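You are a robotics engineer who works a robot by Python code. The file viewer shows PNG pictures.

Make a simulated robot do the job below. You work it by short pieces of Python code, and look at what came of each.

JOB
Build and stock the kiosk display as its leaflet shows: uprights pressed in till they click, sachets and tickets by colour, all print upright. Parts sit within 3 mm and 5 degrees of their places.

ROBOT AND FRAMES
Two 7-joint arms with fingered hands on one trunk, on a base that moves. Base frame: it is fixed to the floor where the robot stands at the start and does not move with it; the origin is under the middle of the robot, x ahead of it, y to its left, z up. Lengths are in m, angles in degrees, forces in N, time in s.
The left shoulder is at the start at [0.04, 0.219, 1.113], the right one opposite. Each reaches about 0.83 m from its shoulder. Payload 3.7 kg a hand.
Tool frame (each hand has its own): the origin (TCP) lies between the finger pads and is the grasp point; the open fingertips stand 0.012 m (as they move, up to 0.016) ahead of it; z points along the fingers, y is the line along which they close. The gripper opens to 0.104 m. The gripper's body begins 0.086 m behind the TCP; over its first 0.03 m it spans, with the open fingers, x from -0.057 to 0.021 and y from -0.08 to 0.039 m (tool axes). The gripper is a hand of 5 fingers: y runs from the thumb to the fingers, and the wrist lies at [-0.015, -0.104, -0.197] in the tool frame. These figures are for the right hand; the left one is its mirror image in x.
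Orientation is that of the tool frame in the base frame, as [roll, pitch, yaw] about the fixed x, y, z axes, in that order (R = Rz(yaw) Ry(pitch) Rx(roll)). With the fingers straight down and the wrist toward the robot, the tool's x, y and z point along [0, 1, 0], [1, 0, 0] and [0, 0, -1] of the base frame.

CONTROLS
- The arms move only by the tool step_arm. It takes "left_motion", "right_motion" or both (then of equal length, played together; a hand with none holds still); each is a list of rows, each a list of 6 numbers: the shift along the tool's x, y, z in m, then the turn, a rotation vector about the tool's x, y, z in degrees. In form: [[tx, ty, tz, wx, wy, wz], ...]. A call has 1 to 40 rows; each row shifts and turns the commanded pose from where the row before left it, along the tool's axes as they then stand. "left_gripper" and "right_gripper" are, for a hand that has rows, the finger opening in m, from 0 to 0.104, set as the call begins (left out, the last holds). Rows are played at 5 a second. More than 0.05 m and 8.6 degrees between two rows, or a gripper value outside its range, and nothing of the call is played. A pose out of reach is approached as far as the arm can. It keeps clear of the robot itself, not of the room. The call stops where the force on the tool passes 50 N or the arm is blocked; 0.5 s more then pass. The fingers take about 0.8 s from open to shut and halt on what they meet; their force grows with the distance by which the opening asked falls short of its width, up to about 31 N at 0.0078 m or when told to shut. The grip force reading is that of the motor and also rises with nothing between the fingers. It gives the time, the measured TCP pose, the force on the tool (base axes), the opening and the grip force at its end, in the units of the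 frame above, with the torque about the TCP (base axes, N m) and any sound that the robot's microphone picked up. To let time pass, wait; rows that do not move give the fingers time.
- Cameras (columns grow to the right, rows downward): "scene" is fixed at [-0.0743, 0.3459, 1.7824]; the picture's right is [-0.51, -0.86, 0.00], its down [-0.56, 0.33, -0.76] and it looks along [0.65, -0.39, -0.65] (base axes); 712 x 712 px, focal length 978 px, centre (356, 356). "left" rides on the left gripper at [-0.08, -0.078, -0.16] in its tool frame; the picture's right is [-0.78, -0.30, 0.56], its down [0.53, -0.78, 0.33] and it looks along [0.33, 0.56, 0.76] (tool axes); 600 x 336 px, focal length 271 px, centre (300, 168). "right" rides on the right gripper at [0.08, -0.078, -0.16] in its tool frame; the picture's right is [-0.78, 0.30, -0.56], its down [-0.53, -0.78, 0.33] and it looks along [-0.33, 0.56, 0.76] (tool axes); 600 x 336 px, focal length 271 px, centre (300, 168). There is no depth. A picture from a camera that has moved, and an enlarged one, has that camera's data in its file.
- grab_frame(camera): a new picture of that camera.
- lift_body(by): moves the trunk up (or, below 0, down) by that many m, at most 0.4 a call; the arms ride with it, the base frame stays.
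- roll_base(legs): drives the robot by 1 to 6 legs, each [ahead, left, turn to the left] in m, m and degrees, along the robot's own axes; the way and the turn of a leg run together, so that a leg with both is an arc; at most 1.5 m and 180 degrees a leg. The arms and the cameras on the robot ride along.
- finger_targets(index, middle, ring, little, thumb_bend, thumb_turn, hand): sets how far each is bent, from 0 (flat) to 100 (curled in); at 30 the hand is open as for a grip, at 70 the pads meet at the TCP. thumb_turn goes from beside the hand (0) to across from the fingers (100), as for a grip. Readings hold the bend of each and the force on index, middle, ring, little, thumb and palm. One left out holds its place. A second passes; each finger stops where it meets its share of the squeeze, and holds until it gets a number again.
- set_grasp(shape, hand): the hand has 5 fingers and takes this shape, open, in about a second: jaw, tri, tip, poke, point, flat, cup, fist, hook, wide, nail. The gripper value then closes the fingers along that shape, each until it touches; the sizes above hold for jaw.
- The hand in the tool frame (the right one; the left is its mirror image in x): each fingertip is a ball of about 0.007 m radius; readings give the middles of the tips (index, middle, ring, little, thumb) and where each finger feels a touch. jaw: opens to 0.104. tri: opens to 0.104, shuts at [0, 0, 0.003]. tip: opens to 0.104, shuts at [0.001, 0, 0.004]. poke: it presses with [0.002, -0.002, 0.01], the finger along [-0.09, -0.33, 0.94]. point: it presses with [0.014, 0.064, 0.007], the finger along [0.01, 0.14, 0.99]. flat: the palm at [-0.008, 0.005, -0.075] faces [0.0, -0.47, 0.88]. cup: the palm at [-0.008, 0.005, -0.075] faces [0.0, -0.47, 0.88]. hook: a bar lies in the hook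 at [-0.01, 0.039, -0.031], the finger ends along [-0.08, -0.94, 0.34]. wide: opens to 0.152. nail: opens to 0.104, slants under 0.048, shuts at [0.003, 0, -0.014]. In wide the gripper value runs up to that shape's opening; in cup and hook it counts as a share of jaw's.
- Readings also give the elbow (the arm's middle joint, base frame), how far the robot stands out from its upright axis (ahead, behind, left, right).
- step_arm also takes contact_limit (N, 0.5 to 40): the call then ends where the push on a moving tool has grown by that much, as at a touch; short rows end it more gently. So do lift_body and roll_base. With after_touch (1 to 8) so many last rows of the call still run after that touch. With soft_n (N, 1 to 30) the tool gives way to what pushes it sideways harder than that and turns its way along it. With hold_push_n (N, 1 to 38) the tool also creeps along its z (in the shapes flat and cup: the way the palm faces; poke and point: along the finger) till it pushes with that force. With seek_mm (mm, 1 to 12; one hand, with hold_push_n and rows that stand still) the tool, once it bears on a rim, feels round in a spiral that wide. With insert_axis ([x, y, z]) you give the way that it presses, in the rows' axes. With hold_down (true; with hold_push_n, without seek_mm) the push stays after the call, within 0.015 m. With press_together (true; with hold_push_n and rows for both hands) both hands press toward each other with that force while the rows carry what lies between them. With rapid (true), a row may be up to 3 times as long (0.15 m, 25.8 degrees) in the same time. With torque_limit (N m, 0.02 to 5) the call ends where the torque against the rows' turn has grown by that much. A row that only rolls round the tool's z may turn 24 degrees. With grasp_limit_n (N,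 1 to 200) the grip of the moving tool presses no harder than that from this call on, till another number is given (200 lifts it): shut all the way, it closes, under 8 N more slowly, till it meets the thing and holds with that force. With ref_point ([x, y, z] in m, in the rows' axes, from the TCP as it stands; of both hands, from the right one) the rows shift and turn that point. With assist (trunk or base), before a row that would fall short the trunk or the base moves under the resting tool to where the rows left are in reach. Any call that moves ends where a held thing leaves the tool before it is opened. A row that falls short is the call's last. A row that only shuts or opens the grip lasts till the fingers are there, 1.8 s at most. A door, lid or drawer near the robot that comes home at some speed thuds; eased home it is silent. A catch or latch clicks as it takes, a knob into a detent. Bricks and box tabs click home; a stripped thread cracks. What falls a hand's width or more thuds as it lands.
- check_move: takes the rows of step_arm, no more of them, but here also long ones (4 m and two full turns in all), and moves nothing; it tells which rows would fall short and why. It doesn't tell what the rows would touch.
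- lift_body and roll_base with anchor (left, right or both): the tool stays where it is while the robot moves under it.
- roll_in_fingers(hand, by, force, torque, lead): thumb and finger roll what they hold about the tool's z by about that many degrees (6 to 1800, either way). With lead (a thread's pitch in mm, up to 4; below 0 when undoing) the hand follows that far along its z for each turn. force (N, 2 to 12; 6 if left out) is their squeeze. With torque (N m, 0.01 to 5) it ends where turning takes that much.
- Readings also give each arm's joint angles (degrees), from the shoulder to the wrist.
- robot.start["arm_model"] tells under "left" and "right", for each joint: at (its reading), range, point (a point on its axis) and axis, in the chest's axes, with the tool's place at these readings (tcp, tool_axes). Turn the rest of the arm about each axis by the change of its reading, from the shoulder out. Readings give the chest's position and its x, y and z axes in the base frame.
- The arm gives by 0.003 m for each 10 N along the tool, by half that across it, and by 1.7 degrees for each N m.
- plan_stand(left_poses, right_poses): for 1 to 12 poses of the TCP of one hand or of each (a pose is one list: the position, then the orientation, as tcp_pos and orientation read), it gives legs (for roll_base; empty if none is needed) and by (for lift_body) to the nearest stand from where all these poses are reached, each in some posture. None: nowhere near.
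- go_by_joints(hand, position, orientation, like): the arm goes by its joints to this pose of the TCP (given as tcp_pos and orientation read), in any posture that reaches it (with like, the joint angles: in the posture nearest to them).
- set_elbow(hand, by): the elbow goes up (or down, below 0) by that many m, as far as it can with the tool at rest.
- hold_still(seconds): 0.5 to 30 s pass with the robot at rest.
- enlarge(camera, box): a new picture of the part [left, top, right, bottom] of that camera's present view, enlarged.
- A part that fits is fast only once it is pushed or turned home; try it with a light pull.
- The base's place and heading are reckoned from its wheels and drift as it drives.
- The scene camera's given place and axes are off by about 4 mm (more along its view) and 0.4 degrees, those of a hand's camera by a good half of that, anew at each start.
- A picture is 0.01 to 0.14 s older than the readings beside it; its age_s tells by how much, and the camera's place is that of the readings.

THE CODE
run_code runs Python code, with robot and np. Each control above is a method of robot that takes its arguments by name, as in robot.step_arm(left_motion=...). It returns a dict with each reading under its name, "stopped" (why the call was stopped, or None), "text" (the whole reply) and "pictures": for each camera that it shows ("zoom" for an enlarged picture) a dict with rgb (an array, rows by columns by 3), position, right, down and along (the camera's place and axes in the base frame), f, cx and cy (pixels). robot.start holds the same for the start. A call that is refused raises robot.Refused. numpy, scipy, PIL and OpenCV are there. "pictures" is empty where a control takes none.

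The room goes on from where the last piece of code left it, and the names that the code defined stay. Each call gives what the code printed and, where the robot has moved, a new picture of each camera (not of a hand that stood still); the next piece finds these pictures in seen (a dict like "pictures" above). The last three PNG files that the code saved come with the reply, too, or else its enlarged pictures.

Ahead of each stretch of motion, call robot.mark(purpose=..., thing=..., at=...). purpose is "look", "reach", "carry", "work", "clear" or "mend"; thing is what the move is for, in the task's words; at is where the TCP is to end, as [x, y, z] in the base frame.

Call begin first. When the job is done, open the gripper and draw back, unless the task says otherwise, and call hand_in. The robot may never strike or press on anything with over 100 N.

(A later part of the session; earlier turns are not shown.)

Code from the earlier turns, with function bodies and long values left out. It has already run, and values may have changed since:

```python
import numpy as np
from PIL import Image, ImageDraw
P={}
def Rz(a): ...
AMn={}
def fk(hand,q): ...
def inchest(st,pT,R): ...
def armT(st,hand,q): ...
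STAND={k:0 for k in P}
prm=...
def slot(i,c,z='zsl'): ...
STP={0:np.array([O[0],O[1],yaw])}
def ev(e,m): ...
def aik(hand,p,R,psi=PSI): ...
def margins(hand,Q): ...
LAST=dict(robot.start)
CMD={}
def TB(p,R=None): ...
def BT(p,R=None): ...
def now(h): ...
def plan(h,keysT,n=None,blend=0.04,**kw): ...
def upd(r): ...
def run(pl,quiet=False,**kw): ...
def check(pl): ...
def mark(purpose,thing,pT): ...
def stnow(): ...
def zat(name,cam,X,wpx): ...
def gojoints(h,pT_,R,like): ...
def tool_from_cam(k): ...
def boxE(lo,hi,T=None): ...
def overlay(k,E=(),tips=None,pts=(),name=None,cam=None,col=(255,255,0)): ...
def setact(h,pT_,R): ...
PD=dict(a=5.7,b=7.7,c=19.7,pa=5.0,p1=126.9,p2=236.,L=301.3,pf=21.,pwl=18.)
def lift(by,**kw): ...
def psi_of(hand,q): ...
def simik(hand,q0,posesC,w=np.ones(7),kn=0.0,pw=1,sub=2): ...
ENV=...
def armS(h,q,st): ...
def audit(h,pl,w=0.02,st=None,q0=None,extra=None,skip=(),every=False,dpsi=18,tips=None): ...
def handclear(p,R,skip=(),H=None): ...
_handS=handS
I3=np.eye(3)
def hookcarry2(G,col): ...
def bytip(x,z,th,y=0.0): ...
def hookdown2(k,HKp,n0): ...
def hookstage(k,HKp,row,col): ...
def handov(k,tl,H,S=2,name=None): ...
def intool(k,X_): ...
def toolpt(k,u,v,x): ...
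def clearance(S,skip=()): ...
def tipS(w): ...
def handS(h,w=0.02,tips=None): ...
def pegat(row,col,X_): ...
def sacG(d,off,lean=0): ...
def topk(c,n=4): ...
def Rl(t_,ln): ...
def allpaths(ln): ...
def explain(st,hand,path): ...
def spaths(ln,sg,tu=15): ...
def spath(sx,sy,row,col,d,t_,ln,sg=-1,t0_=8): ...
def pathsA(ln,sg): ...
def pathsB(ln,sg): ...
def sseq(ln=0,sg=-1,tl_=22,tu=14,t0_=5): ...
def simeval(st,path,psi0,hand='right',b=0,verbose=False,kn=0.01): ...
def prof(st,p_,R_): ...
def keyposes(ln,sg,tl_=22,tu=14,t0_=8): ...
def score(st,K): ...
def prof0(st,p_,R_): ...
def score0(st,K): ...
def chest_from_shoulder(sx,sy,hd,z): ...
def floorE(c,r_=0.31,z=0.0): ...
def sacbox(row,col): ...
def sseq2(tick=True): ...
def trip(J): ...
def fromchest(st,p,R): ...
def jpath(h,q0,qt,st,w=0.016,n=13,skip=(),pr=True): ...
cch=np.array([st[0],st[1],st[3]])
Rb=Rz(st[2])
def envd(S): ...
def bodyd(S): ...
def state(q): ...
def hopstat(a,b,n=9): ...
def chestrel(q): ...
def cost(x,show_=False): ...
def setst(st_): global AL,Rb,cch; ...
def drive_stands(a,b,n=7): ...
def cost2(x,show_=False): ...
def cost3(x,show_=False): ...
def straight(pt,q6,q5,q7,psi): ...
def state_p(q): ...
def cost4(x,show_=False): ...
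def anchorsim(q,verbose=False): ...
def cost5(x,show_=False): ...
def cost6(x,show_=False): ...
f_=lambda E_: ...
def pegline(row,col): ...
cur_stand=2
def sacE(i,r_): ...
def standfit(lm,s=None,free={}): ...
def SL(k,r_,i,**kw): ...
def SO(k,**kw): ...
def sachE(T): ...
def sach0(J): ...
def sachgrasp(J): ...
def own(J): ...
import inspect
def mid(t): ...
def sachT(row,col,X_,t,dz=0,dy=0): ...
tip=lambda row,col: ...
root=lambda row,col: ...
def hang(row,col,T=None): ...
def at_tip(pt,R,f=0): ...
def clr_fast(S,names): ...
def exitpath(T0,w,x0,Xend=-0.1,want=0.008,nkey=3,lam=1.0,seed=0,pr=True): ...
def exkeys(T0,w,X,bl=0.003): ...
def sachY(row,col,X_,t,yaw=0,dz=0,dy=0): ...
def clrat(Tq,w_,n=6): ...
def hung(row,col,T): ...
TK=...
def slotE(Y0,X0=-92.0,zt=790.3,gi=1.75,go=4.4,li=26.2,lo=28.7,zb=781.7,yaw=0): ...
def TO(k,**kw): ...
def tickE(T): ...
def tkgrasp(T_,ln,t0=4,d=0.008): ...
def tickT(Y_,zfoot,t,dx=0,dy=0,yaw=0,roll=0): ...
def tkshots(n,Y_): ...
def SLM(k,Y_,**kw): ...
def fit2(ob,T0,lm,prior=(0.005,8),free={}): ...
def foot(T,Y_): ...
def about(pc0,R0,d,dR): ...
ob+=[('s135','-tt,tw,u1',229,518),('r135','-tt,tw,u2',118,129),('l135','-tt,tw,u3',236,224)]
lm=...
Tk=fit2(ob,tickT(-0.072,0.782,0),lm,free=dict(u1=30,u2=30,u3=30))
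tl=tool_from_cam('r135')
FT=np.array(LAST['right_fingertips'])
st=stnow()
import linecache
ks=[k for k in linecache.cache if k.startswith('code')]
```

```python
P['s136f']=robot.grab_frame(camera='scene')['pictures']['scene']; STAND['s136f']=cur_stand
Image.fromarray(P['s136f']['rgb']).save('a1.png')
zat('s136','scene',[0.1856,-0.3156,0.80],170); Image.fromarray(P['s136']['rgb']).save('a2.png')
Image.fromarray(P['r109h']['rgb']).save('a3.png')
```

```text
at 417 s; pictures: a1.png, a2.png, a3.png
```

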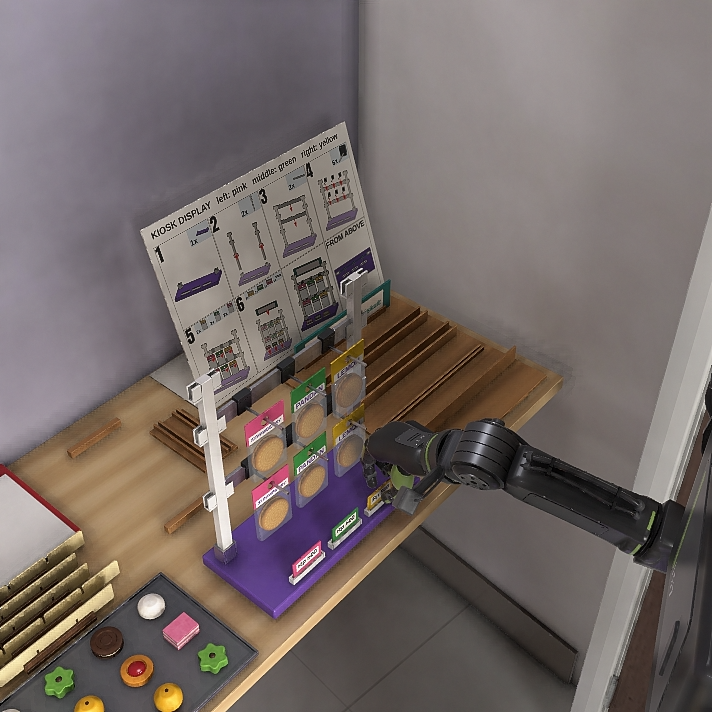

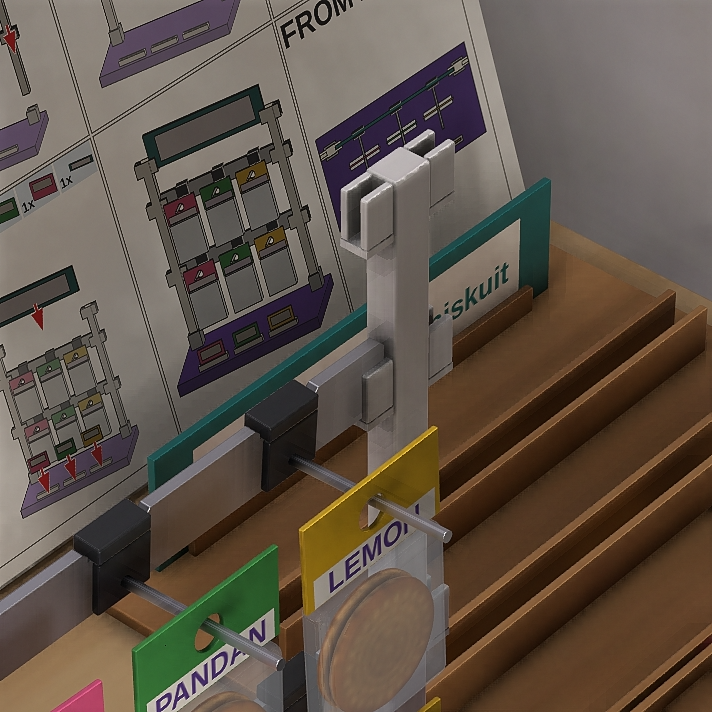

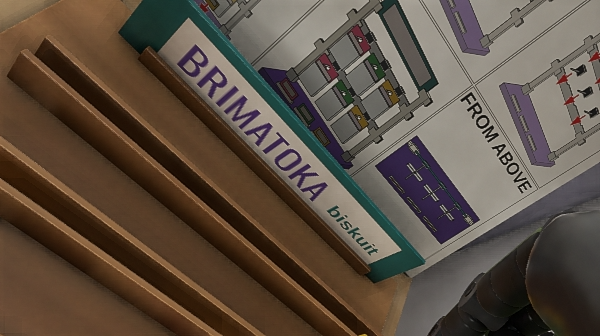

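```python
st=stnow(); print(np.round(st,3)); setst(st)
def tab(st_,p,R,psis,skip=()):
    r=aik('right',*inchest(st_,p,R),np.radians(psis))
    if r is None: return 'out of reach'
    o=[]
    for j,ps in enumerate(psis):
        q=r[0][j,0]; c=clearance(armS('right',q,st_),skip); k=min(c,key=c.get); o.append('%d:m%d q2=%d q4=%d q6=%d %s%d'%(ps,margins('right',q),q[1],q[3],q[5],k,c[k]*1000))
    return ' | '.join(o)
print('place hover')
for ln in (10,15,20,25,30):
    for t_ in (0,4,8):
        print(ln,t_,tab(st,[0,0,1.127],Rl(t_,ln),[10,25,40]))
print('pick')
for dz in (0.15,0.2):
    s2=(*st[:3],st[3]-dz)
    for ln in (15,20,25,30):
        for t_ in (10,15):
            R=Rl(t_,ln); p=np.array([0.1856,-0.3156,0.806])
            print(dz,ln,t_,tab(s2,p,R,[0,20]),handclear(p,R,('header',),_handS('right',0.024)))
```

```text
[-0.624  0.094 20.337  1.224]
place hover
10 0 10:m0 q2=21 q4=100 q6=-115 pg1-1107 | 25:m5 q2=32 q4=100 q6=-109 door122 | 40:m12 q2=43 q4=100 q6=-102 door79
10 4 10:m2 q2=21 q4=103 q6=-112 pg1-1111 | 25:m7 q2=32 q4=103 q6=-107 door117 | 40:m14 q2=43 q4=103 q6=-100 door72
10 8 10:m4 q2=21 q4=107 q6=-110 pg1-1116 | 25:m9 q2=32 q4=107 q6=-105 door112 | 40:m16 q2=43 q4=107 q6=-98 door66
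15 0 10:m2 q2=24 q4=100 q6=-112 pg1-1114 | 25:m8 q2=35 q4=100 q6=-106 door106 | 40:m16 q2=45 q4=100 q6=-98 door63
15 4 10:m4 q2=23 q4=104 q6=-110 pg1-1118 | 25:m10 q2=35 q4=104 q6=-104 door101 | 40:m18 q2=46 q4=104 q6=-96 door56
15 8 10:m7 q2=23 q4=107 q6=-107 pg1-1124 | 25:m13 q2=35 q4=107 q6=-101 door97 | 40:m21 q2=46 q4=107 q6=-93 door50
20 0 10:m5 q2=26 q4=101 q6=-109 pg1-1122 | 25:m12 q2=37 q4=101 q6=-102 door91 | 40:m21 q2=48 q4=101 q6=-93 door48
20 4 10:m7 q2=25 q4=104 q6=-107 pg1-1127 | 25:m14 q2=37 q4=104 q6=-100 door86 | 40:m23 q2=48 q4=104 q6=-91 door41
20 8 10:m10 q2=25 q4=108 q6=-104 pg1-1133 | 25:m17 q2=37 q4=108 q6=-97 door81 | 40:m26 q2=48 q4=108 q6=-88 door35
25 0 10:m8 q2=27 q4=101 q6=-106 door129 | 25:m16 q2=39 q4=101 q6=-98 door77 | 40:m25 q2=50 q4=101 q6=-89 door33
25 4 10:m11 q2=27 q4=105 q6=-103 door126 | 25:m19 q2=39 q4=105 q6=-95 door72 | 40:m28 q2=50 q4=105 q6=-86 door26
25 8 10:m14 q2=27 q4=108 q6=-100 door122 | 25:m22 q2=38 q4=108 q6=-92 door67 | 40:m31 q2=50 q4=108 q6=-83 door20
30 0 10:m12 q2=29 q4=102 q6=-102 door116 | 25:m20 q2=40 q4=102 q6=-94 door64 | 40:m30 q2=51 q4=102 q6=-84 door19
30 4 10:m15 q2=29 q4=105 q6=-99 door113 | 25:m23 q2=40 q4=105 q6=-91 door59 | 40:m33 q2=51 q4=105 q6=-81 door13
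30 8 10:m18 q2=28 q4=108 q6=-96 door110 | 25:m26 q2=40 q4=108 q6=-88 door54 | 40:m35 q2=52 q4=108 q6=-78 door7
pick
0.15 15 10 out of reach ('leaf1', 16)
0.15 15 15 out of reach ('leaf1', 17)
0.15 20 10 out of reach ('leaf1', 15)
0.15 20 15 out of reach ('leaf1', 16)
0.15 25 10 out of reach ('leaf1', 14)
0.15 25 15 out of reach ('leaf1', 15)
0.15 30 10 out of reach ('leaf2', 12)
0.15 30 15 out of reach ('leaf0', 13)
0.2 15 10 out of reach ('leaf1', 16)
0.2 15 15 out of reach ('leaf1', 17)
0.2 20 10 out of reach ('leaf1', 15)
0.2 20 15 out of reach ('leaf1', 16)
0.2 25 10 out of reach ('leaf1', 14)
0.2 25 15 out of reach ('leaf1', 15)
0.2 30 10 out of reach ('leaf2', 12)
0.2 30 15 out of reach ('leaf0', 13)
at 417 s; pictures: none, as the robot has not moved
```

```python
for dz in (0.15,0.2,0.25):
    s2=(*st[:3],st[3]-dz)
    for ln in (5,10,15):
        for t_ in (15,18,21,24):
            R=Rl(t_,ln); p=np.array([0.1856,-0.3156,0.808])
            print(dz,ln,t_,tab(s2,p,R,[0,25]))
print('place'); 
for ln in (5,10):
    for t_ in (0,5):
        print(ln,t_,tab(st,[0,0,1.129],Rl(t_,ln),[25,35,45,55]))
print(STP, LAST.get('base reach'), [k for k in LAST if 'left_' not in k and 'right_' not in k])
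```

```text
0.15 5 15 out of reach
0.15 5 18 0:m21 q2=43 q4=23 q6=-44 door67 | 25:m21 q2=48 q4=23 q6=-39 door50
0.15 5 21 0:m27 q2=42 q4=29 q6=-43 door61 | 25:m27 q2=48 q4=29 q6=-37 door38
0.15 5 24 0:m31 q2=41 q4=33 q6=-41 door58 | 25:m31 q2=48 q4=33 q6=-35 door30
0.15 10 15 out of reach
0.15 10 18 out of reach
0.15 10 21 0:m14 q2=45 q4=16 q6=-42 door61 | 25:m14 q2=48 q4=16 q6=-39 door51
0.15 10 24 0:m22 q2=44 q4=24 q6=-42 door55 | 25:m22 q2=49 q4=24 q6=-37 door38
0.15 15 15 out of reach
0.15 15 18 out of reach
0.15 15 21 out of reach
0.15 15 24 out of reach
0.2 5 15 0:m22 q2=44 q4=24 q6=-51 door69 | 25:m22 q2=49 q4=24 q6=-47 door51
0.2 5 18 0:m29 q2=44 q4=31 q6=-51 door63 | 25:m29 q2=50 q4=31 q6=-45 door38
0.2 5 21 0:m34 q2=43 q4=36 q6=-50 door58 | 25:m34 q2=51 q4=36 q6=-43 door28
0.2 5 24 0:m38 q2=43 q4=40 q6=-48 door54 | 25:m38 q2=51 q4=40 q6=-41 door20
0.2 10 15 out of reach
0.2 10 18 0:m19 q2=46 q4=21 q6=-50 door61 | 25:m19 q2=50 q4=21 q6=-46 door46
0.2 10 21 0:m26 q2=45 q4=28 q6=-49 door55 | 25:m26 q2=51 q4=28 q6=-44 door32
0.2 10 24 0:m31 q2=45 q4=33 q6=-48 door50 | 25:m31 q2=52 q4=33 q6=-42 door23
0.2 15 15 out of reach
0.2 15 18 out of reach
0.2 15 21 0:m10 q2=47 q4=12 q6=-48 wall49 | 25:m10 q2=50 q4=12 q6=-45 wall48
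0.2 15 24 0:m20 q2=47 q4=22 q6=-48 wall49 | 25:m20 q2=52 q4=22 q6=-43 door33
0.25 5 15 0:m25 q2=45 q4=27 q6=-56 door68 | 25:m25 q2=51 q4=27 q6=-52 door47
0.25 5 18 0:m32 q2=45 q4=34 q6=-56 door61 | 25:m32 q2=52 q4=34 q6=-50 door34
0.25 5 21 0:m37 q2=45 q4=39 q6=-55 door57 | 25:m37 q2=53 q4=39 q6=-48 door24
0.25 5 24 0:m41 q2=45 q4=43 q6=-53 door52 | 25:m41 q2=53 q4=43 q6=-46 door15
0.25 10 15 0:m12 q2=47 q4=14 q6=-54 wall65 | 25:m12 q2=50 q4=14 q6=-51 door61
0.25 10 18 0:m24 q2=47 q4=26 q6=-55 door59 | 25:m24 q2=52 q4=26 q6=-50 door39
0.25 10 21 0:m30 q2=47 q4=32 q6=-54 door53 | 25:m30 q2=53 q4=32 q6=-48 door27
0.25 10 24 0:m35 q2=46 q4=37 q6=-53 door48 | 25:m35 q2=54 q4=37 q6=-46 door17
0.25 15 15 out of reach
0.25 15 18 out of reach
0.25 15 21 0:m20 q2=48 q4=22 q6=-54 wall49 | 25:m20 q2=53 q4=22 q6=-49 door36
0.25 15 24 0:m27 q2=48 q4=29 q6=-53 door46 | 25:m27 q2=54 q4=29 q6=-47 door23
place
5 0 25:m1 q2=30 q4=99 q6=-113 pg1-1124 | 35:m5 q2=37 q4=99 q6=-109 door108 | 45:m10 q2=43 q4=99 q6=-104 door83 | 55:m16 q2=49 q4=99 q6=-98 door61
5 5 25:m4 q2=30 q4=104 q6=-110 pg1-1126 | 35:m8 q2=37 q4=104 q6=-106 door101 | 45:m12 q2=44 q4=104 q6=-102 door75 | 55:m18 q2=50 q4=104 q6=-96 door52
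10 0 25:m4 q2=32 q4=100 q6=-110 door122 | 35:m9 q2=39 q4=100 q6=-105 door92 | 45:m15 q2=46 q4=100 q6=-99 door67 | 55:m21 q2=52 q4=100 q6=-93 door45
10 5 25:m7 q2=32 q4=104 q6=-107 door116 | 35:m12 q2=40 q4=104 q6=-102 door85 | 45:m17 q2=47 q4=104 q6=-97 door58 | 55:m23 q2=53 q4=104 q6=-91 door36
{0: array([ 0.7179, -0.0295, 18.6212]), 1: array([ 0.7209, -0.0258, 19.0526]), 2: array([ 0.7203, -0.0323, 18.7372])} None ['stopped', 'text', 'time_s', 'trunk travel left (down, up)', 'robot x, y, heading', 'stands out', 'chest position', 'chest axes', 'pictures', 'arm_model', "right joints allow a turn about the tool's z of", "left joints allow a turn about the tool's z of", 'stopped in row 8 (left hand)', 'heard', 'stopped in row 9 (left hand)', 'stopped in row 4 (right hand)']
at 417 s; pictures: none, as the robot has not moved
```

```python
RH=Rl(21,10); gH=np.array([0.1856,-0.3156,0.808])
EX=exkeys(tl,0.0122,[[-1,0,7,2],[-1.5,-3,18,6],[-12,-12,23,8]])
print(tl[0],BT(*CMD['right'])[0])
res_={}
for A in ([-0.12,-0.11,0.843],[-0.13,-0.16,0.86],[-0.13,-0.19,0.87]):
    plx=plan('right',EX+[(np.array(A),Rl(22,3))],slow_start=0.06,w=5)
    print(A,len(plx)); qA=audit('right',plx,w=0.0122,dpsi=8)
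    for B in ([0.10,-0.3156,1.06],[0.06,-0.33,1.06],[0.02,-0.33,1.06]):
        for ps in (-10,0):
            qB=aik('right',*inchest(st,B,RH),np.radians([ps]))[0][0,0]
            print('   ',B,ps,qB.astype(int),jpath('right',qA,qB,st,w=0.0122,n=25,pr=False))
```

```text
[-0.0905 -0.0734  0.808 ] [-0.0905 -0.0734  0.808 ]
[-0.12, -0.11, 0.843] 6
audit: joint margin (22, 4) end q [-22  22  10 122   0 -46  32] psi 27 {'hand/tkd0': (1, 0), 'arm/door': (4, 5), 'hand/pg0-1': (7, 0), 'hand/sl0': (8, 0), 'hand/base': (15, 0), 'hand/sb0-1': (17, 0)}
    [0.1, -0.3156, 1.06] -10 [ 39  40  34  70  36 -74 -21] (18, 'upRp0')
    [0.1, -0.3156, 1.06] 0 [ 35  44  29  70  43 -70 -16] (14, 'upRp0')
    [0.06, -0.33, 1.06] -10 [ 31  40  41  79  39 -79 -20] (28, 'tkd0')
    [0.06, -0.33, 1.06] 0 [ 26  44  36  79  45 -75 -15] (4, 'door')
    [0.02, -0.33, 1.06] -10 [ 25  38  47  88  41 -84 -18] (21, 'door')
    [0.02, -0.33, 1.06] 0 [ 18  43  43  88  47 -79 -13] (-2, 'door')
[-0.13, -0.16, 0.86] 7
audit: joint margin (20, 5) end q [-30  28  18 124   8 -43  32] psi 37 {'arm/door': (-35, 6), 'hand/tkd0': (1, 0), 'hand/pg0-1': (7, 0), 'hand/sl0': (8, 0), 'hand/base': (15, 0), 'hand/sb0-1': (17, 0)}
    [0.1, -0.3156, 1.06] -10 [ 39  40  34  70  36 -74 -21] (-8, 'door')
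    [0.1, -0.3156, 1.06] 0 [ 35  44  29  70  43 -70 -16] (-8, 'door')
    [0.06, -0.33, 1.06] -10 [ 31  40  41  79  39 -79 -20] (-8, 'door')
    [0.06, -0.33, 1.06] 0 [ 26  44  36  79  45 -75 -15] (-8, 'door')
    [0.02, -0.33, 1.06] -10 [ 25  38  47  88  41 -84 -18] (-8, 'door')
    [0.02, -0.33, 1.06] 0 [ 18  43  43  88  47 -79 -13] (-8, 'door')
[-0.13, -0.19, 0.87] 8
audit: joint margin (20, 5) end q [-34  32  23 123  14 -40  32] psi 43 {'arm/door': (-55, 7), 'hand/tkd0': (1, 0), 'hand/pg0-1': (7, 0), 'hand/sl0': (8, 0), 'hand/base': (15, 0), 'hand/sb0-1': (17, 0)}
    [0.1, -0.3156, 1.06] -10 [ 39  40  34  70  36 -74 -21] (-30, 'door')
    [0.1, -0.3156, 1.06] 0 [ 35  44  29  70  43 -70 -16] (-30, 'door')
    [0.06, -0.33, 1.06] -10 [ 31  40  41  79  39 -79 -20] (-30, 'door')
    [0.06, -0.33, 1.06] 0 [ 26  44  36  79  45 -75 -15] (-30, 'door')
    [0.02, -0.33, 1.06] -10 [ 25  38  47  88  41 -84 -18] (-30, 'door')
    [0.02, -0.33, 1.06] 0 [ 18  43  43  88  47 -79 -13] (-30, 'door')
at 417 s; pictures: none, as the robot has not moved
```

```python
print(LAST['right_joint angles'],psi_of('right',LAST['right_joint angles']))
for A,RA_ in (([-0.112,-0.088,0.84],Rl(20,2)),([-0.12,-0.095,0.843],Rl(20,0)),([-0.12,-0.10,0.843],Rl(18,0))):
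    plx=plan('right',EX+[(np.array(A),RA_)],slow_start=0.06,w=5)
    print(A,len(plx)); qA=audit('right',plx,w=0.0122,dpsi=5)
    for B in ([0.10,-0.3156,1.06],[0.08,-0.33,1.06],[0.07,-0.35,1.06],[0.06,-0.33,1.06]):
        for ps in (-20,-10):
            qB=aik('right',*inchest(st,B,RH),np.radians([ps]))[0][0,0]
            HS_=handS('right',0.0122); w1=(9,''); w2=(9,'')
            for t in np.linspace(0,1,31)[1:]:
                q=qA+(qB-qA)*t; p,R,_,_=fk('right',q); p=Rb@p+cch; R=Rb@R
                a_=clearance(armS('right',q,st)); k=min(a_,key=a_.get); w1=min(w1,(a_[k],k)); hc=handclear(p,R,(),HS_); w2=min(w2,(hc[1]/1000,hc[0]))
            print('   ',B,ps,qB.astype(int),'arm',w1[1],round(w1[0]*1000),'hand',w2[1],round(w2[0]*1000))
```

```text
[-8.5, 12.7, 4.7, 113.6, -10.3, -59.8, 31.1] 13.28233248687347
[-0.112, -0.088, 0.84] 6
audit: joint margin (23, 4) end q [-17  19   6 121  -3 -52  31] psi 23 {'hand/tkd0': (1, 0), 'hand/pg0-1': (7, 0), 'hand/sl0': (8, 0), 'hand/base': (15, 0), 'hand/sb0-1': (17, 0), 'hand/sc0-1': (28, 0)}
    [0.1, -0.3156, 1.06] -20 [ 43  35  40  70  30 -77 -26] arm door 55 hand upRp0 2
    [0.1, -0.3156, 1.06] -10 [ 39  40  34  70  36 -74 -21] arm door 42 hand upRp0 -1
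    [0.08, -0.33, 1.06] -20 [ 40  36  43  73  31 -80 -26] arm wall 52 hand upRp0 8
    [0.08, -0.33, 1.06] -10 [ 35  41  38  73  38 -76 -21] arm door 31 hand upRp0 6
    [0.07, -0.35, 1.06] -20 [ 39  38  45  72  33 -81 -28] arm wall 32 hand upRp0 12
    [0.07, -0.35, 1.06] -10 [ 34  42  40  72  40 -77 -23] arm door 20 hand upRp0 10
    [0.06, -0.33, 1.06] -20 [ 37  35  45  79  32 -83 -25] arm wall 52 hand upRp0 12
    [0.06, -0.33, 1.06] -10 [ 31  40  41  79  39 -79 -20] arm door 29 hand upRp0 12
[-0.12, -0.095, 0.843] 6
audit: joint margin (21, 5) end q [-19  19   7 123  -4 -53  31] psi 23 {'hand/tkd0': (1, 0), 'hand/pg0-1': (7, 0), 'hand/sl0': (8, 0), 'hand/base': (15, 0), 'hand/sb0-1': (17, 0), 'hand/sc0-1': (28, 0)}
    [0.1, -0.3156, 1.06] -20 [ 43  35  40  70  30 -77 -26] arm door 54 hand upRp0 9
    [0.1, -0.3156, 1.06] -10 [ 39  40  34  70  36 -74 -21] arm door 42 hand upRp0 5
    [0.08, -0.33, 1.06] -20 [ 40  36  43  73  31 -80 -26] arm wall 52 hand upRp0 15
    [0.08, -0.33, 1.06] -10 [ 35  41  38  73  38 -76 -21] arm door 31 hand upRp0 13
    [0.07, -0.35, 1.06] -20 [ 39  38  45  72  33 -81 -28] arm wall 32 hand upRp0 19
    [0.07, -0.35, 1.06] -10 [ 34  42  40  72  40 -77 -23] arm door 20 hand upRp0 18
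    [0.06, -0.33, 1.06] -20 [ 37  35  45  79  32 -83 -25] arm wall 52 hand upRp0 20
    [0.06, -0.33, 1.06] -10 [ 31  40  41  79  39 -79 -20] arm door 29 hand upRp0 18
[-0.12, -0.1, 0.843] 6
audit: joint margin (21, 4) end q [-18  20   7 123  -2 -55  30] psi 24 {'hand/tkd0': (1, 0), 'hand/pg0-1': (7, 0), 'hand/sl0': (8, 0), 'hand/base': (15, 0), 'hand/sb0-1': (17, 0), 'hand/sc0-1': (28, 0)}
    [0.1, -0.3156, 1.06] -20 [ 43  35  40  70  30 -77 -26] arm door 49 hand upRp0 12
    [0.1, -0.3156, 1.06] -10 [ 39  40  34  70  36 -74 -21] arm door 42 hand upRp0 8
    [0.08, -0.33, 1.06] -20 [ 40  36  43  73  31 -80 -26] arm door 49 hand upRp0 17
    [0.08, -0.33, 1.06] -10 [ 35  41  38  73  38 -76 -21] arm door 31 hand upRp0 15
    [0.07, -0.35, 1.06] -20 [ 39  38  45  72  33 -81 -28] arm wall 32 hand upRp0 22
    [0.07, -0.35, 1.06] -10 [ 34  42  40  72  40 -77 -23] arm door 20 hand upRp0 20
    [0.06, -0.33, 1.06] -20 [ 37  35  45  79  32 -83 -25] arm door 48 hand upRp0 21
    [0.06, -0.33, 1.06] -10 [ 31  40  41  79  39 -79 -20] arm door 29 hand upRp0 21
at 417 s; pictures: none, as the robot has not moved
```

```python
plx=plan('right',EX+[(np.array([-0.12,-0.098,0.843]),Rl(19,0))],slow_start=0.06,w=5); qA=audit('right',plx,w=0.0122,dpsi=5)
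s2=(*st[:3],st[3]-0.2)
def jaud(qA,qB,st_,HS_,extra=None,skip=(),n=31):
    c=np.array([st_[0],st_[1],st_[3]]); Rb_=Rz(st_[2]); W={}
    for t in np.linspace(0,1,n)[1:]:
        q=np.array(qA)+(np.array(qB)-qA)*t; p,R,_,_=fk('right',q); p=Rb_@p+c; R=Rb_@R
        cs={'arm':clearance(armS('right',q,st_),skip),'hand':clearance(np.c_[p+HS_[:,:3]@R.T,HS_[:,3]],skip)}
        if extra is not None: cs['held']=clearance(np.c_[p+extra[:,:3]@R.T,extra[:,3]],skip)
        for part,cc in cs.items():
            k=min(cc,key=cc.get)
            if cc[k]*1000<W.get(part,(9999,))[0]: W[part]=(round(cc[k]*1000),k,round(t,2))
    return W
for B in ([0.06,-0.33,1.06],[0.04,-0.325,1.06],[0.02,-0.32,1.06],[0.04,-0.325,1.05]):
    for ps in (-28,-20):
        qB=aik('right',*inchest(st,B,RH),np.radians([ps]))[0][0,0]
        print(B,ps,qB.astype(int),jaud(qA,qB,st,handS('right',0.0122)))
        B2=np.array(B)-[0,0,0.2]; c=clearance(armS('right',qB,s2)); print('     low',{k:round(v*1000) for k,v in sorted(c.items(),key=lambda kv:kv[1])[:3]},handclear(B2,RH,(),_handS('right',0.104)))
        keep=CMD['right']; CMD['right']=TB(B2,RH)
        p3=plan('right',[(gH+[-0.012,0,0.045],RH,0.025),(gH+[0,0,0.022],RH,0.005),(gH,RH)],slow_end=0.04); CMD['right']=keep
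        audit('right',p3,w=0.022,st=s2,q0=qB,skip=('header',),dpsi=10,tips=np.array([[0.006,0.018,0.004],[-0.011,0.018,0.004],[-0.027,0.019,0],[-0.042,0.02,-0.012],[0,-0.018,0.0025]]))
```

```text
audit: joint margin (21, 4) end q [-18  20   7 123  -3 -54  30] psi 24 {'hand/tkd0': (1, 0), 'hand/pg0-1': (7, 0), 'hand/sl0': (8, 0), 'hand/base': (15, 0), 'hand/sb0-1': (17, 0), 'hand/sc0-1': (28, 0)}
[0.06, -0.33, 1.06] -28 [ 41  32  49  79  27 -86 -30] {'arm': (51, 'door', np.float64(0.03)), 'hand': (23, 'upRp0', np.float64(0.2))}
     low {'wall': 52, 'door': 77, 'table': 82} ('tkrail', 51)
audit: joint margin (27, 5) end q [ 63  39  37  28  24 -54 -41] psi -31 {'hand/leaf1': (20, 6), 'hand/slot2': (21, 6), 'hand/rack': (21, 6), 'hand/leaf0': (24, 6), 'hand/leaf2': (25, 6), 'hand/table': (27, 6)}
[0.06, -0.33, 1.06] -20 [ 37  35  45  79  32 -83 -25] {'arm': (51, 'door', np.float64(0.03)), 'hand': (21, 'upRp0', np.float64(0.23))}
     low {'wall': 52, 'door': 57, 'table': 93} ('tkrail', 51)
audit: joint margin (27, 5) end q [ 62  40  31  28  30 -53 -39] psi -24 {'hand/leaf1': (20, 6), 'hand/slot2': (21, 6), 'hand/rack': (21, 6), 'hand/leaf0': (24, 6), 'hand/leaf2': (25, 6), 'hand/table': (27, 6)}
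[0.04, -0.325, 1.06] -28 [ 38  30  51  85  27 -89 -29] {'arm': (52, 'door', np.float64(0.03)), 'hand': (26, 'upRp0', np.float64(0.2))}
     low {'wall': 57, 'door': 72, 'table': 84} ('bar', 46)
audit: joint margin (27, 6) end q [ 63  39  37  28  24 -54 -41] psi -31 {'hand/leaf1': (20, 7), 'hand/slot2': (21, 7), 'hand/rack': (21, 7), 'hand/leaf0': (24, 7), 'hand/leaf2': (25, 7), 'hand/table': (27, 7)}
[0.04, -0.325, 1.06] -20 [ 34  34  48  85  33 -86 -24] {'arm': (51, 'door', np.float64(0.03)), 'hand': (25, 'upRp0', np.float64(0.23))}
     low {'door': 55, 'wall': 57, 'table': 97} ('bar', 46)
audit: joint margin (27, 6) end q [ 62  40  31  28  30 -53 -39] psi -24 {'hand/leaf1': (20, 7), 'hand/slot2': (21, 7), 'hand/rack': (21, 7), 'hand/leaf0': (24, 7), 'hand/leaf2': (25, 7), 'hand/table': (27, 7)}
[0.02, -0.32, 1.06] -28 [ 36  29  53  90  28 -92 -28] {'arm': (52, 'door', np.float64(0.03)), 'hand': (30, 'upRp0', np.float64(0.23))}
     low {'wall': 62, 'door': 66, 'table': 88} ('bar', 35)
audit: joint margin (25, 0) end q [ 63  39  37  28  24 -54 -41] psi -30 {'hand/leaf1': (20, 8), 'hand/slot2': (21, 8), 'hand/rack': (21, 8), 'hand/leaf0': (24, 8), 'hand/leaf2': (25, 8), 'hand/table': (27, 8)}
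[0.02, -0.32, 1.06] -20 [ 31  32  50  90  33 -89 -23] {'arm': (50, 'door', np.float64(1.0)), 'hand': (29, 'upRp0', np.float64(0.23))}
     low {'door': 50, 'wall': 62, 'table': 103} ('bar', 35)
audit: joint margin (27, 7) end q [ 62  40  31  28  30 -53 -39] psi -24 {'hand/leaf1': (20, 8), 'hand/slot2': (21, 8), 'hand/rack': (21, 8), 'hand/leaf0': (24, 8), 'hand/leaf2': (25, 8), 'hand/table': (27, 8)}
[0.04, -0.325, 1.05] -28 [ 37  30  52  84  27 -88 -30] {'arm': (52, 'door', np.float64(0.03)), 'hand': (27, 'upRp0', np.float64(0.2))}
     low {'wall': 57, 'door': 72, 'table': 86} ('bar', 40)
audit: joint margin (27, 6) end q [ 63  39  37  28  24 -54 -41] psi -31 {'hand/leaf1': (20, 7), 'hand/slot2': (21, 7), 'hand/rack': (21, 7), 'hand/leaf0': (24, 7), 'hand/leaf2': (25, 7), 'hand/table': (27, 7)}
[0.04, -0.325, 1.05] -20 [ 33  33  48  84  33 -85 -25] {'arm': (51, 'door', np.float64(0.03)), 'hand': (25, 'upRp0', np.float64(0.23))}
     low {'door': 55, 'wall': 57, 'table': 99} ('bar', 40)
audit: joint margin (27, 6) end q [ 62  40  31  28  30 -53 -39] psi -24 {'hand/leaf1': (20, 7), 'hand/slot2': (21, 7), 'hand/rack': (21, 7), 'hand/leaf0': (24, 7), 'hand/leaf2': (25, 7), 'hand/table': (27, 7)}
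at 417 s; pictures: none, as the robot has not moved
```

```python
if check({'right':plx}):
    mark('clear','yellow ticket',[-0.12,-0.098,0.843])
    r=run({'right':plx})
    print('psi',psi_of('right',LAST['right_joint angles']))
    zat('s137','scene',[-0.093,-0.04,0.80],130); zat('l137','left',[-0.093,-0.03,0.80],110)
    for k in ('s137','l137'): overlay(k,sum([tickE(TK[i]['done']) for i in range(3)],[]))
```

```text
{'right': 6} every row is in reach
t 419.0 stopped: None
right T [-120.9  -98.4  842.8] err [-0.9 -0.4 -0.2] [ 0.1  -0.2   0.06] F [ 0.4 -0.   0.3] w 0.0123 g 0.0 ff [0.0, 0.0, 0.0, 0.0, 0.1, 0.0]
   q [-19.1, 19.5, 8.4, 123.9, -3.1, -54.5, 29.5] elbow [-0.55  -0.229  0.937]
psi 22.720307600497417
at 419 s; pictures: scene, right, ov_s137.png, ov_l137.png
```

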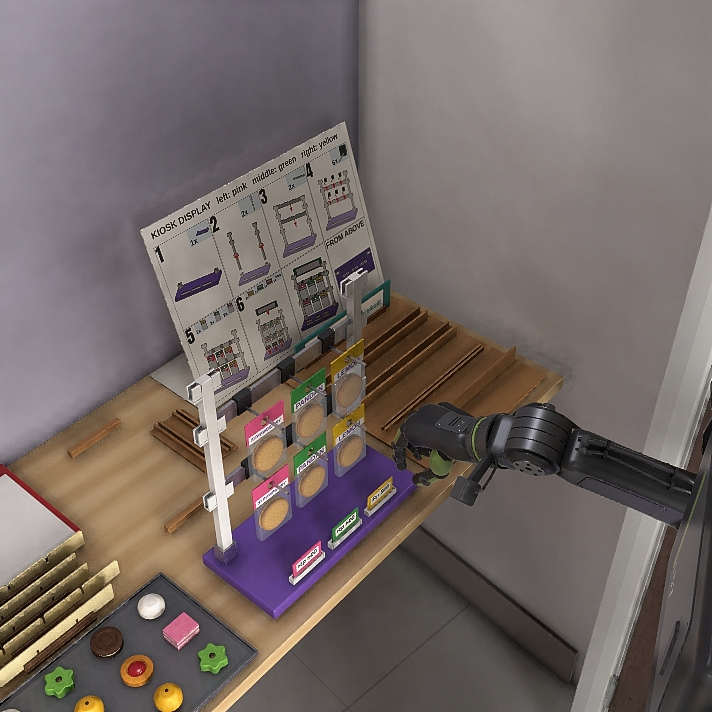

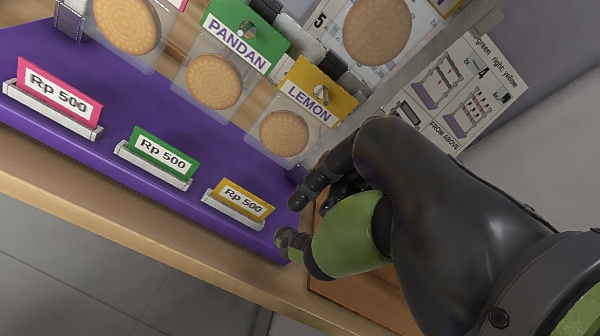

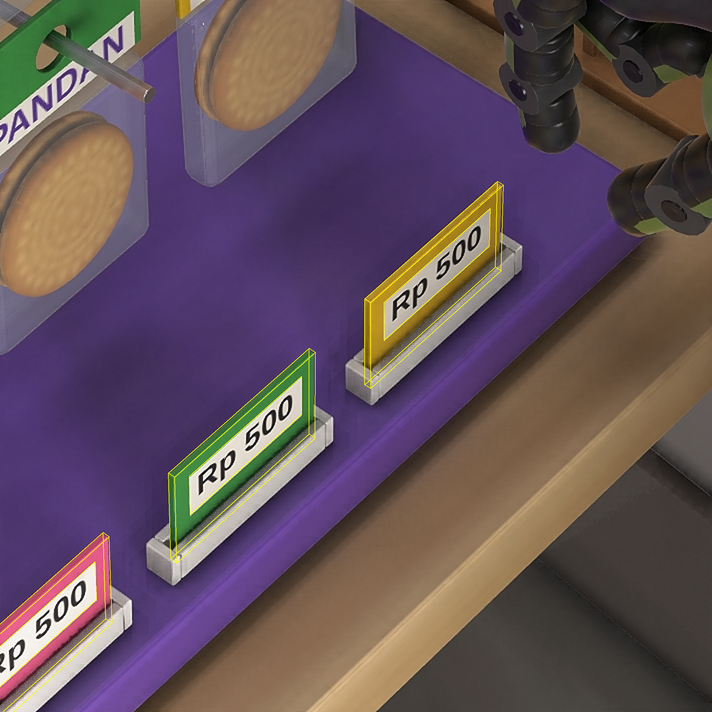

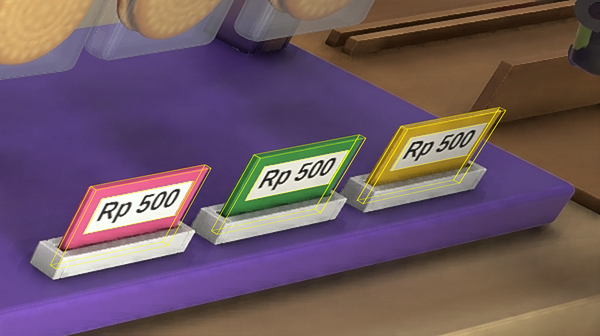

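```python
B=np.array([0.04,-0.325,1.06]); qB=aik('right',*inchest(st,B,RH),np.radians([-25]))[0][0,0]
W=jaud(np.array(LAST['right_joint angles']),qB,st,handS('right',0.0122)); print(W)
if min(v[0] for v in W.values())>=20:
    mark('reach','header',gH)
    r=gojoints('right',B,RH,qB); print('psi',psi_of('right',LAST['right_joint angles']))
    if not r['stopped']:
        r=upd(robot.set_grasp(shape='jaw',hand='right')); print(LAST['right_fingertips'],LAST['right_width'])
        zat('r138','right',[0.1856,-0.3156,0.80],300); zat('r138p','right',[0,-0.124,1.07],120)
print(LAST['left_joint angles'],LAST['trunk travel left (down, up)'])
pL,RL_=now('left'); rr=aik('left',*inchest(s2,pL,RL_),np.radians([0,20,40])); print(rr[0][:,0].astype(int),psi_of('left',LAST['left_joint angles']))
```

```text
{'arm': (55, 'door', np.float64(0.03)), 'hand': (26, 'upRp0', np.float64(0.23))}
t 422.1 stopped: None
right T [  40.5 -326.  1059.6] err [ 0.5 -1.  -0.4] [-0.13 -0.01  0.05] F [-0.2  0.3 -0.8] w 0.0123 g 0.1 ff [0.0, 0.0, 0.0, 0.0, 0.0, 0.0]
   q [37.0, 32.1, 50.3, 86.0, 30.1, -88.9, -27.3] elbow [-0.29  -0.212  1.022]
psi -25.01448924454196
[[0.0044, 0.0538, 0.0034], [-0.0103, 0.0551, 0.0037], [-0.0269, 0.0528, 0.0014], [-0.0429, 0.0478, -0.0152], [0.0004, -0.0575, 0.0021]] 0.1008
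[41.6, 56.5, -53.8, 78.0, 148.4, -38.3, -46.4] [-0.461, 0.011]
[[ 42  22  12  90  77 -88   3]
 [ 41  36  -1  90  91 -74   4]
 [ 44  49 -17  90 105 -59   2]] 72.58578129661547
at 423 s; pictures: scene, right, 1195_zoom.png, 1197_zoom.png
```

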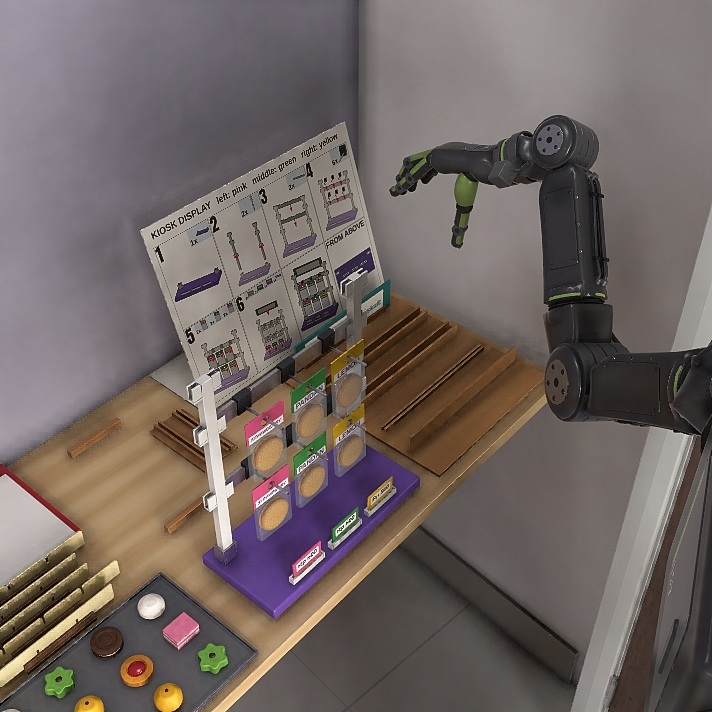

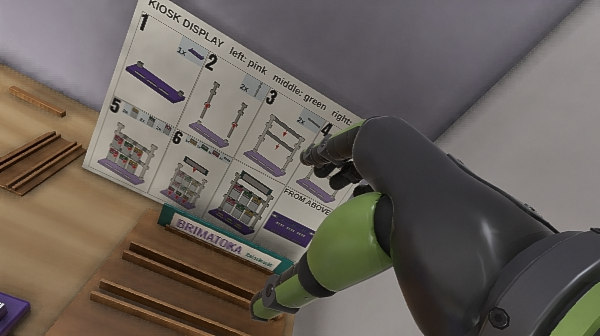

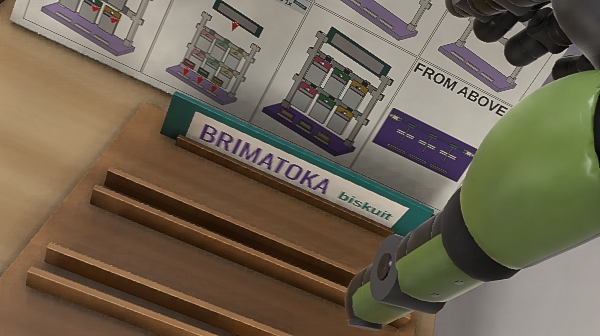

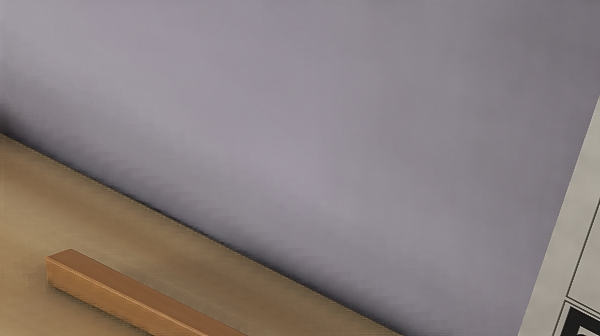

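```python
Q=simik('left',LAST['left_joint angles'],[inchest((*st[:3],st[3]-d),pL,RL_) for d in np.linspace(0.02,0.2,10)],kn=0.03,pw=3)
print(Q[[0,4,9]].astype(int),margins('left',Q).min(),psi_of('left',Q[-1]),{k:round(v*1000) for k,v in sorted(clearance(armS('left',Q[-1],s2)).items(),key=lambda kv:kv[1])[:3]})
if margins('left',Q).min()>8:
    r=lift(-0.2,anchor='left'); st2=stnow(); print(np.round(st2,3)); print('psi',psi_of('right',LAST['right_joint angles']))
    zat('r139','right',[0.1856,-0.3156,0.80],300)
```

```text
[[ 43  57 -54  79 146 -37 -42]
 [ 53  62 -56  87 141 -36 -28]
 [ 66  65 -58  90 134 -41 -11]] 17.09744588091681 68.62916465739522 {'table': 272, 'tray': 299, 'gift': 396}
t 426.5 stopped: None
left T [-190.1  493.6  956.9] err [-1.2 -0.7  1.2] [-0.09  0.04 -0.1 ] F [-0.4  0.1 -0.7] w 0.0152 g 0.0 ff [0.0, 0.0, 0.1, 0.0, 0.0, 0.0]
   q [68.8, 66.1, -60.8, 90.2, 136.3, -40.9, -12.4] elbow [-0.633  0.626  0.981]
right T [  40.1 -324.4  859.6] err [ 0.1  0.6 -0.4] [-0.13 -0.01  0.05] F [-0.6  0.4 -0.1] w 0.1035 g 0.1 ff [0.1, 0.1, 0.1, 0.0, 0.0, 0.1]
   q [37.2, 32.1, 50.2, 85.8, 30.0, -88.8, -27.3] elbow [-0.291 -0.208  0.825]
[-0.261, 0.211]
[-0.624  0.093 20.337  1.024]
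psi -25.09495571256744
at 426 s; pictures: scene, right, 1201_zoom.png
```

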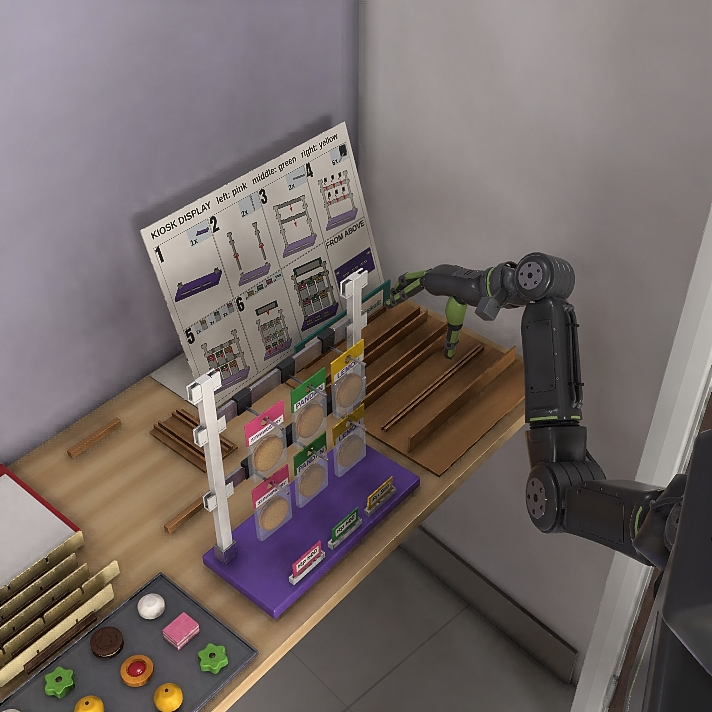

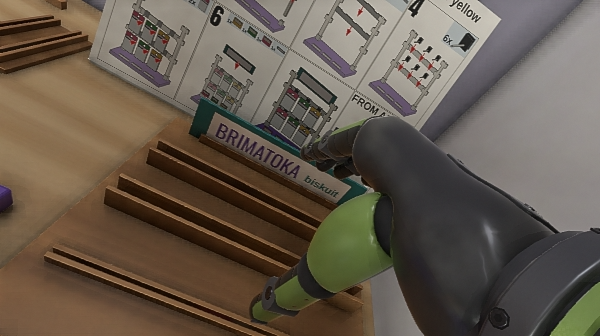

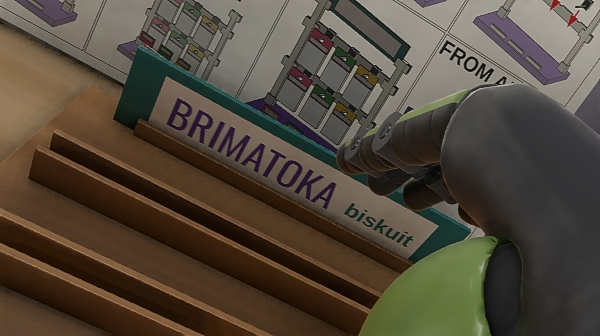

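```python
zat('r139a','right',[0.1856,-0.205,0.797],100); zat('r139b','right',[0.1856,-0.425,0.803],80); zat('s139b','scene',[0.1856,-0.42,0.80],60); zat('s139a','scene',[0.1856,-0.205,0.80],60)
Image.fromarray(P['r139a']['rgb']).resize((1200,672),Image.LANCZOS).save('a1.png'); Image.fromarray(P['r139b']['rgb']).resize((1200,672),Image.LANCZOS).save('a2.png')
Image.fromarray(np.hstack([P['s139a']['rgb'],P['s139b']['rgb']])).save('a3.png')
```

```text
at 426 s; pictures: a1.png, a2.png, a3.png
```

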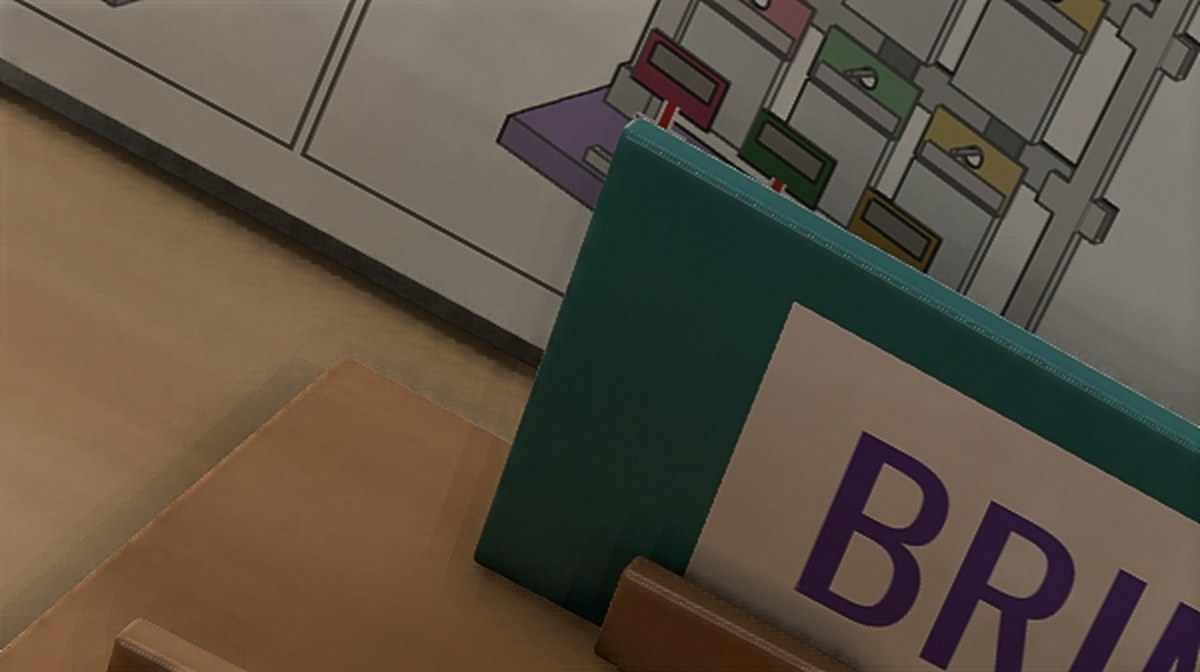

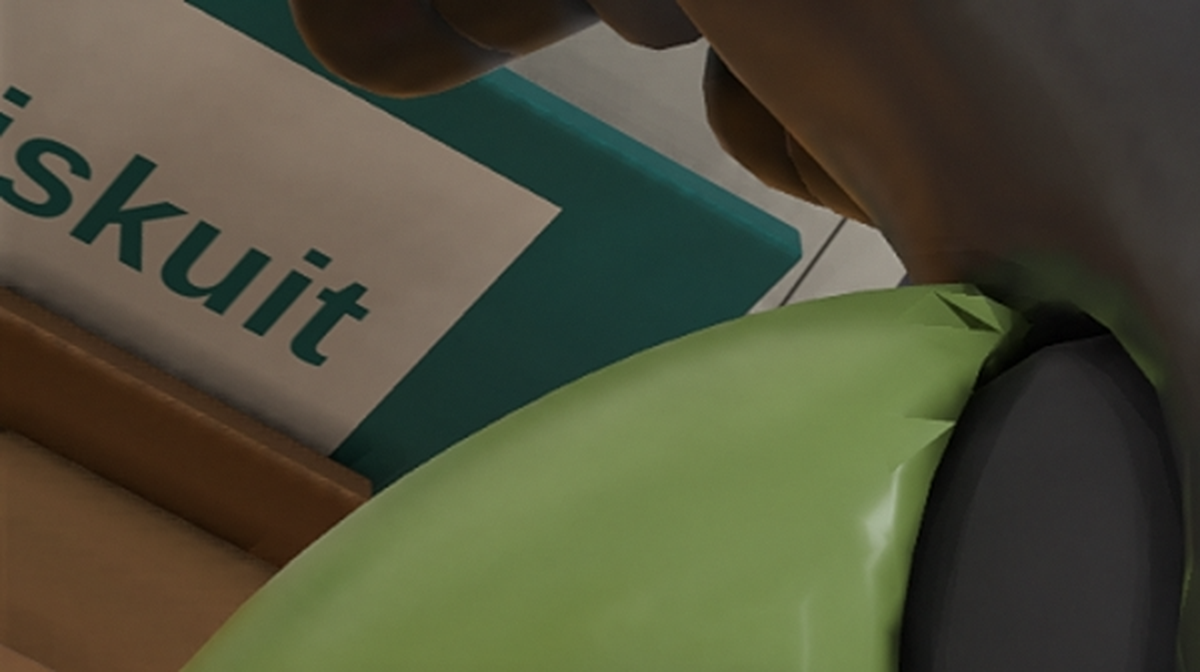

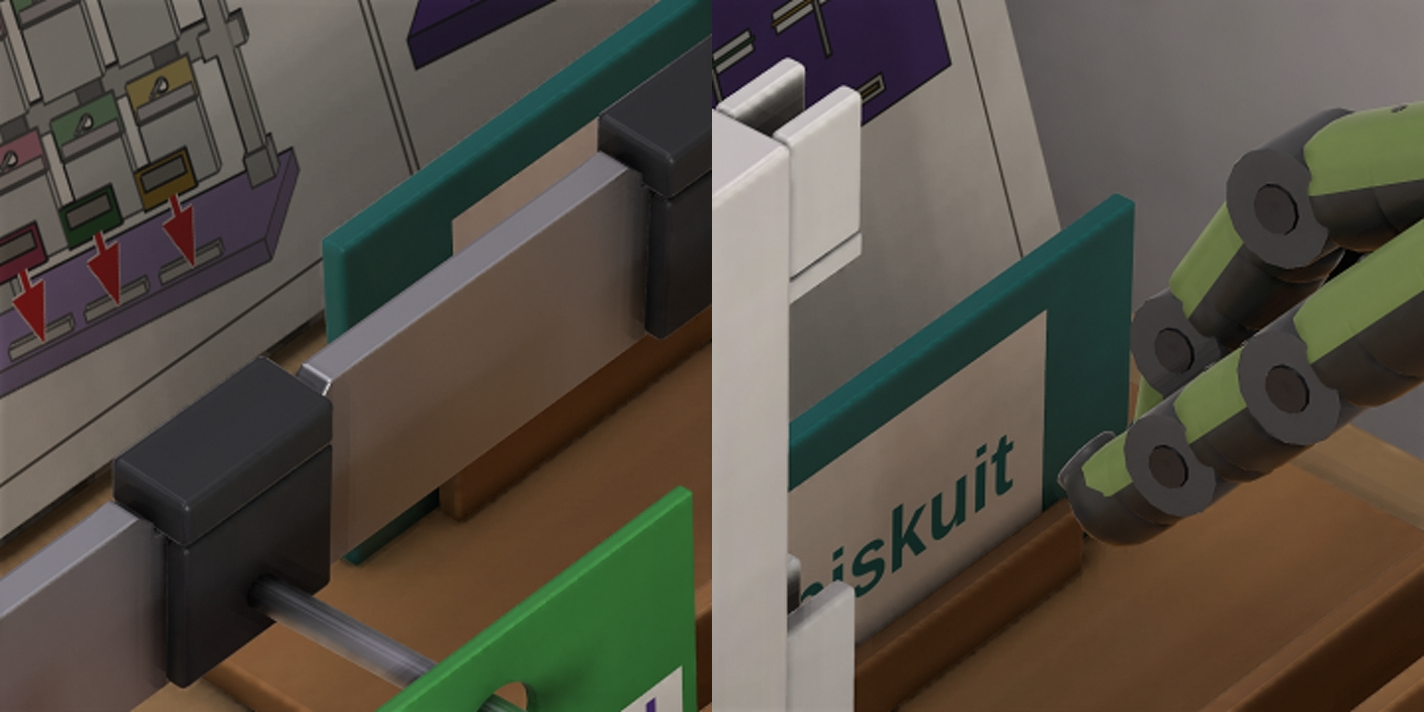

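```python
PD.update(Ht=2.0,Hw=115.0,Hh=55.0,Lw=93.0,Lu=8.0,Ld=47.0)
HP=dict(TL='[-Ht,Hw,0]',TLb='[Ht,Hw,0]',TR='[-Ht,-Hw,0]',TRb='[Ht,-Hw,0]',BL='[-Ht,Hw,-Hh]',BLb='[Ht,Hw,-Hh]',BR='[-Ht,-Hw,-Hh]',BRb='[Ht,-Hw,-Hh]',lTL='[-Ht,Lw,-Lu]',lTR='[-Ht,-Lw,-Lu]',lBL='[-Ht,Lw,-Ld]',lBR='[-Ht,-Lw,-Ld]')
def HDO(k,**kw): return [(k,HP[n],*uv) for n,uv in kw.items()]
def headE(T):
    E=boxE([-PD['Ht'],-PD['Hw'],-PD['Hh']],[PD['Ht'],PD['Hw'],0],T); c=[T[0]+T[1]@ev(HP[n],PD) for n in ('lTL','lTR','lBR','lBL')]
    return E+list(zip(c,c[1:]+c[:1]))
ob=HDO('r139a',TL=(312,66),TLb=(319.5,57.5),BL=(237,280),lTL=(397,150.5))+HDO('r139b',TR=(401,128),TRb=(399,114.5),lTR=(281,104.5))+HDO('s139a',TL=(341,253),TLb=(322,240),BL=(356,566),lTL=(452,220))+HDO('s139b',TR=(423,203),TRb=(405,193),lTR=(335,310))
ob+=HDO('r138',TL=(173,97),BL=(161,133),lTL=(195,111),lTR=(408,208))
H0=fit2(ob,(np.array([0.1856,-0.3156,0.8223]),I3),(),prior=(0.005,3),free=dict(Ht=1,Hw=2,Hh=2,Lw=5,Lu=3))
tl=tool_from_cam('r139a'); print((tl[0]-now('right')[0])*1000)
for k in ('r139a','r139b','s139b'): overlay(k,headE(H0))
```

```text
fit [ 186.1 -316.5  821. ] [-0.03 -0.42 -0.02] rms 0.9 {'Ht': 1.9, 'Hw': 115.2, 'Hh': 54.5, 'Lw': 95.2, 'Lu': 7.4}
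[ 0.3366 -1.3219  0.0841]
at 426 s; pictures: ov_r139a.png, ov_r139b.png, ov_s139b.png
```

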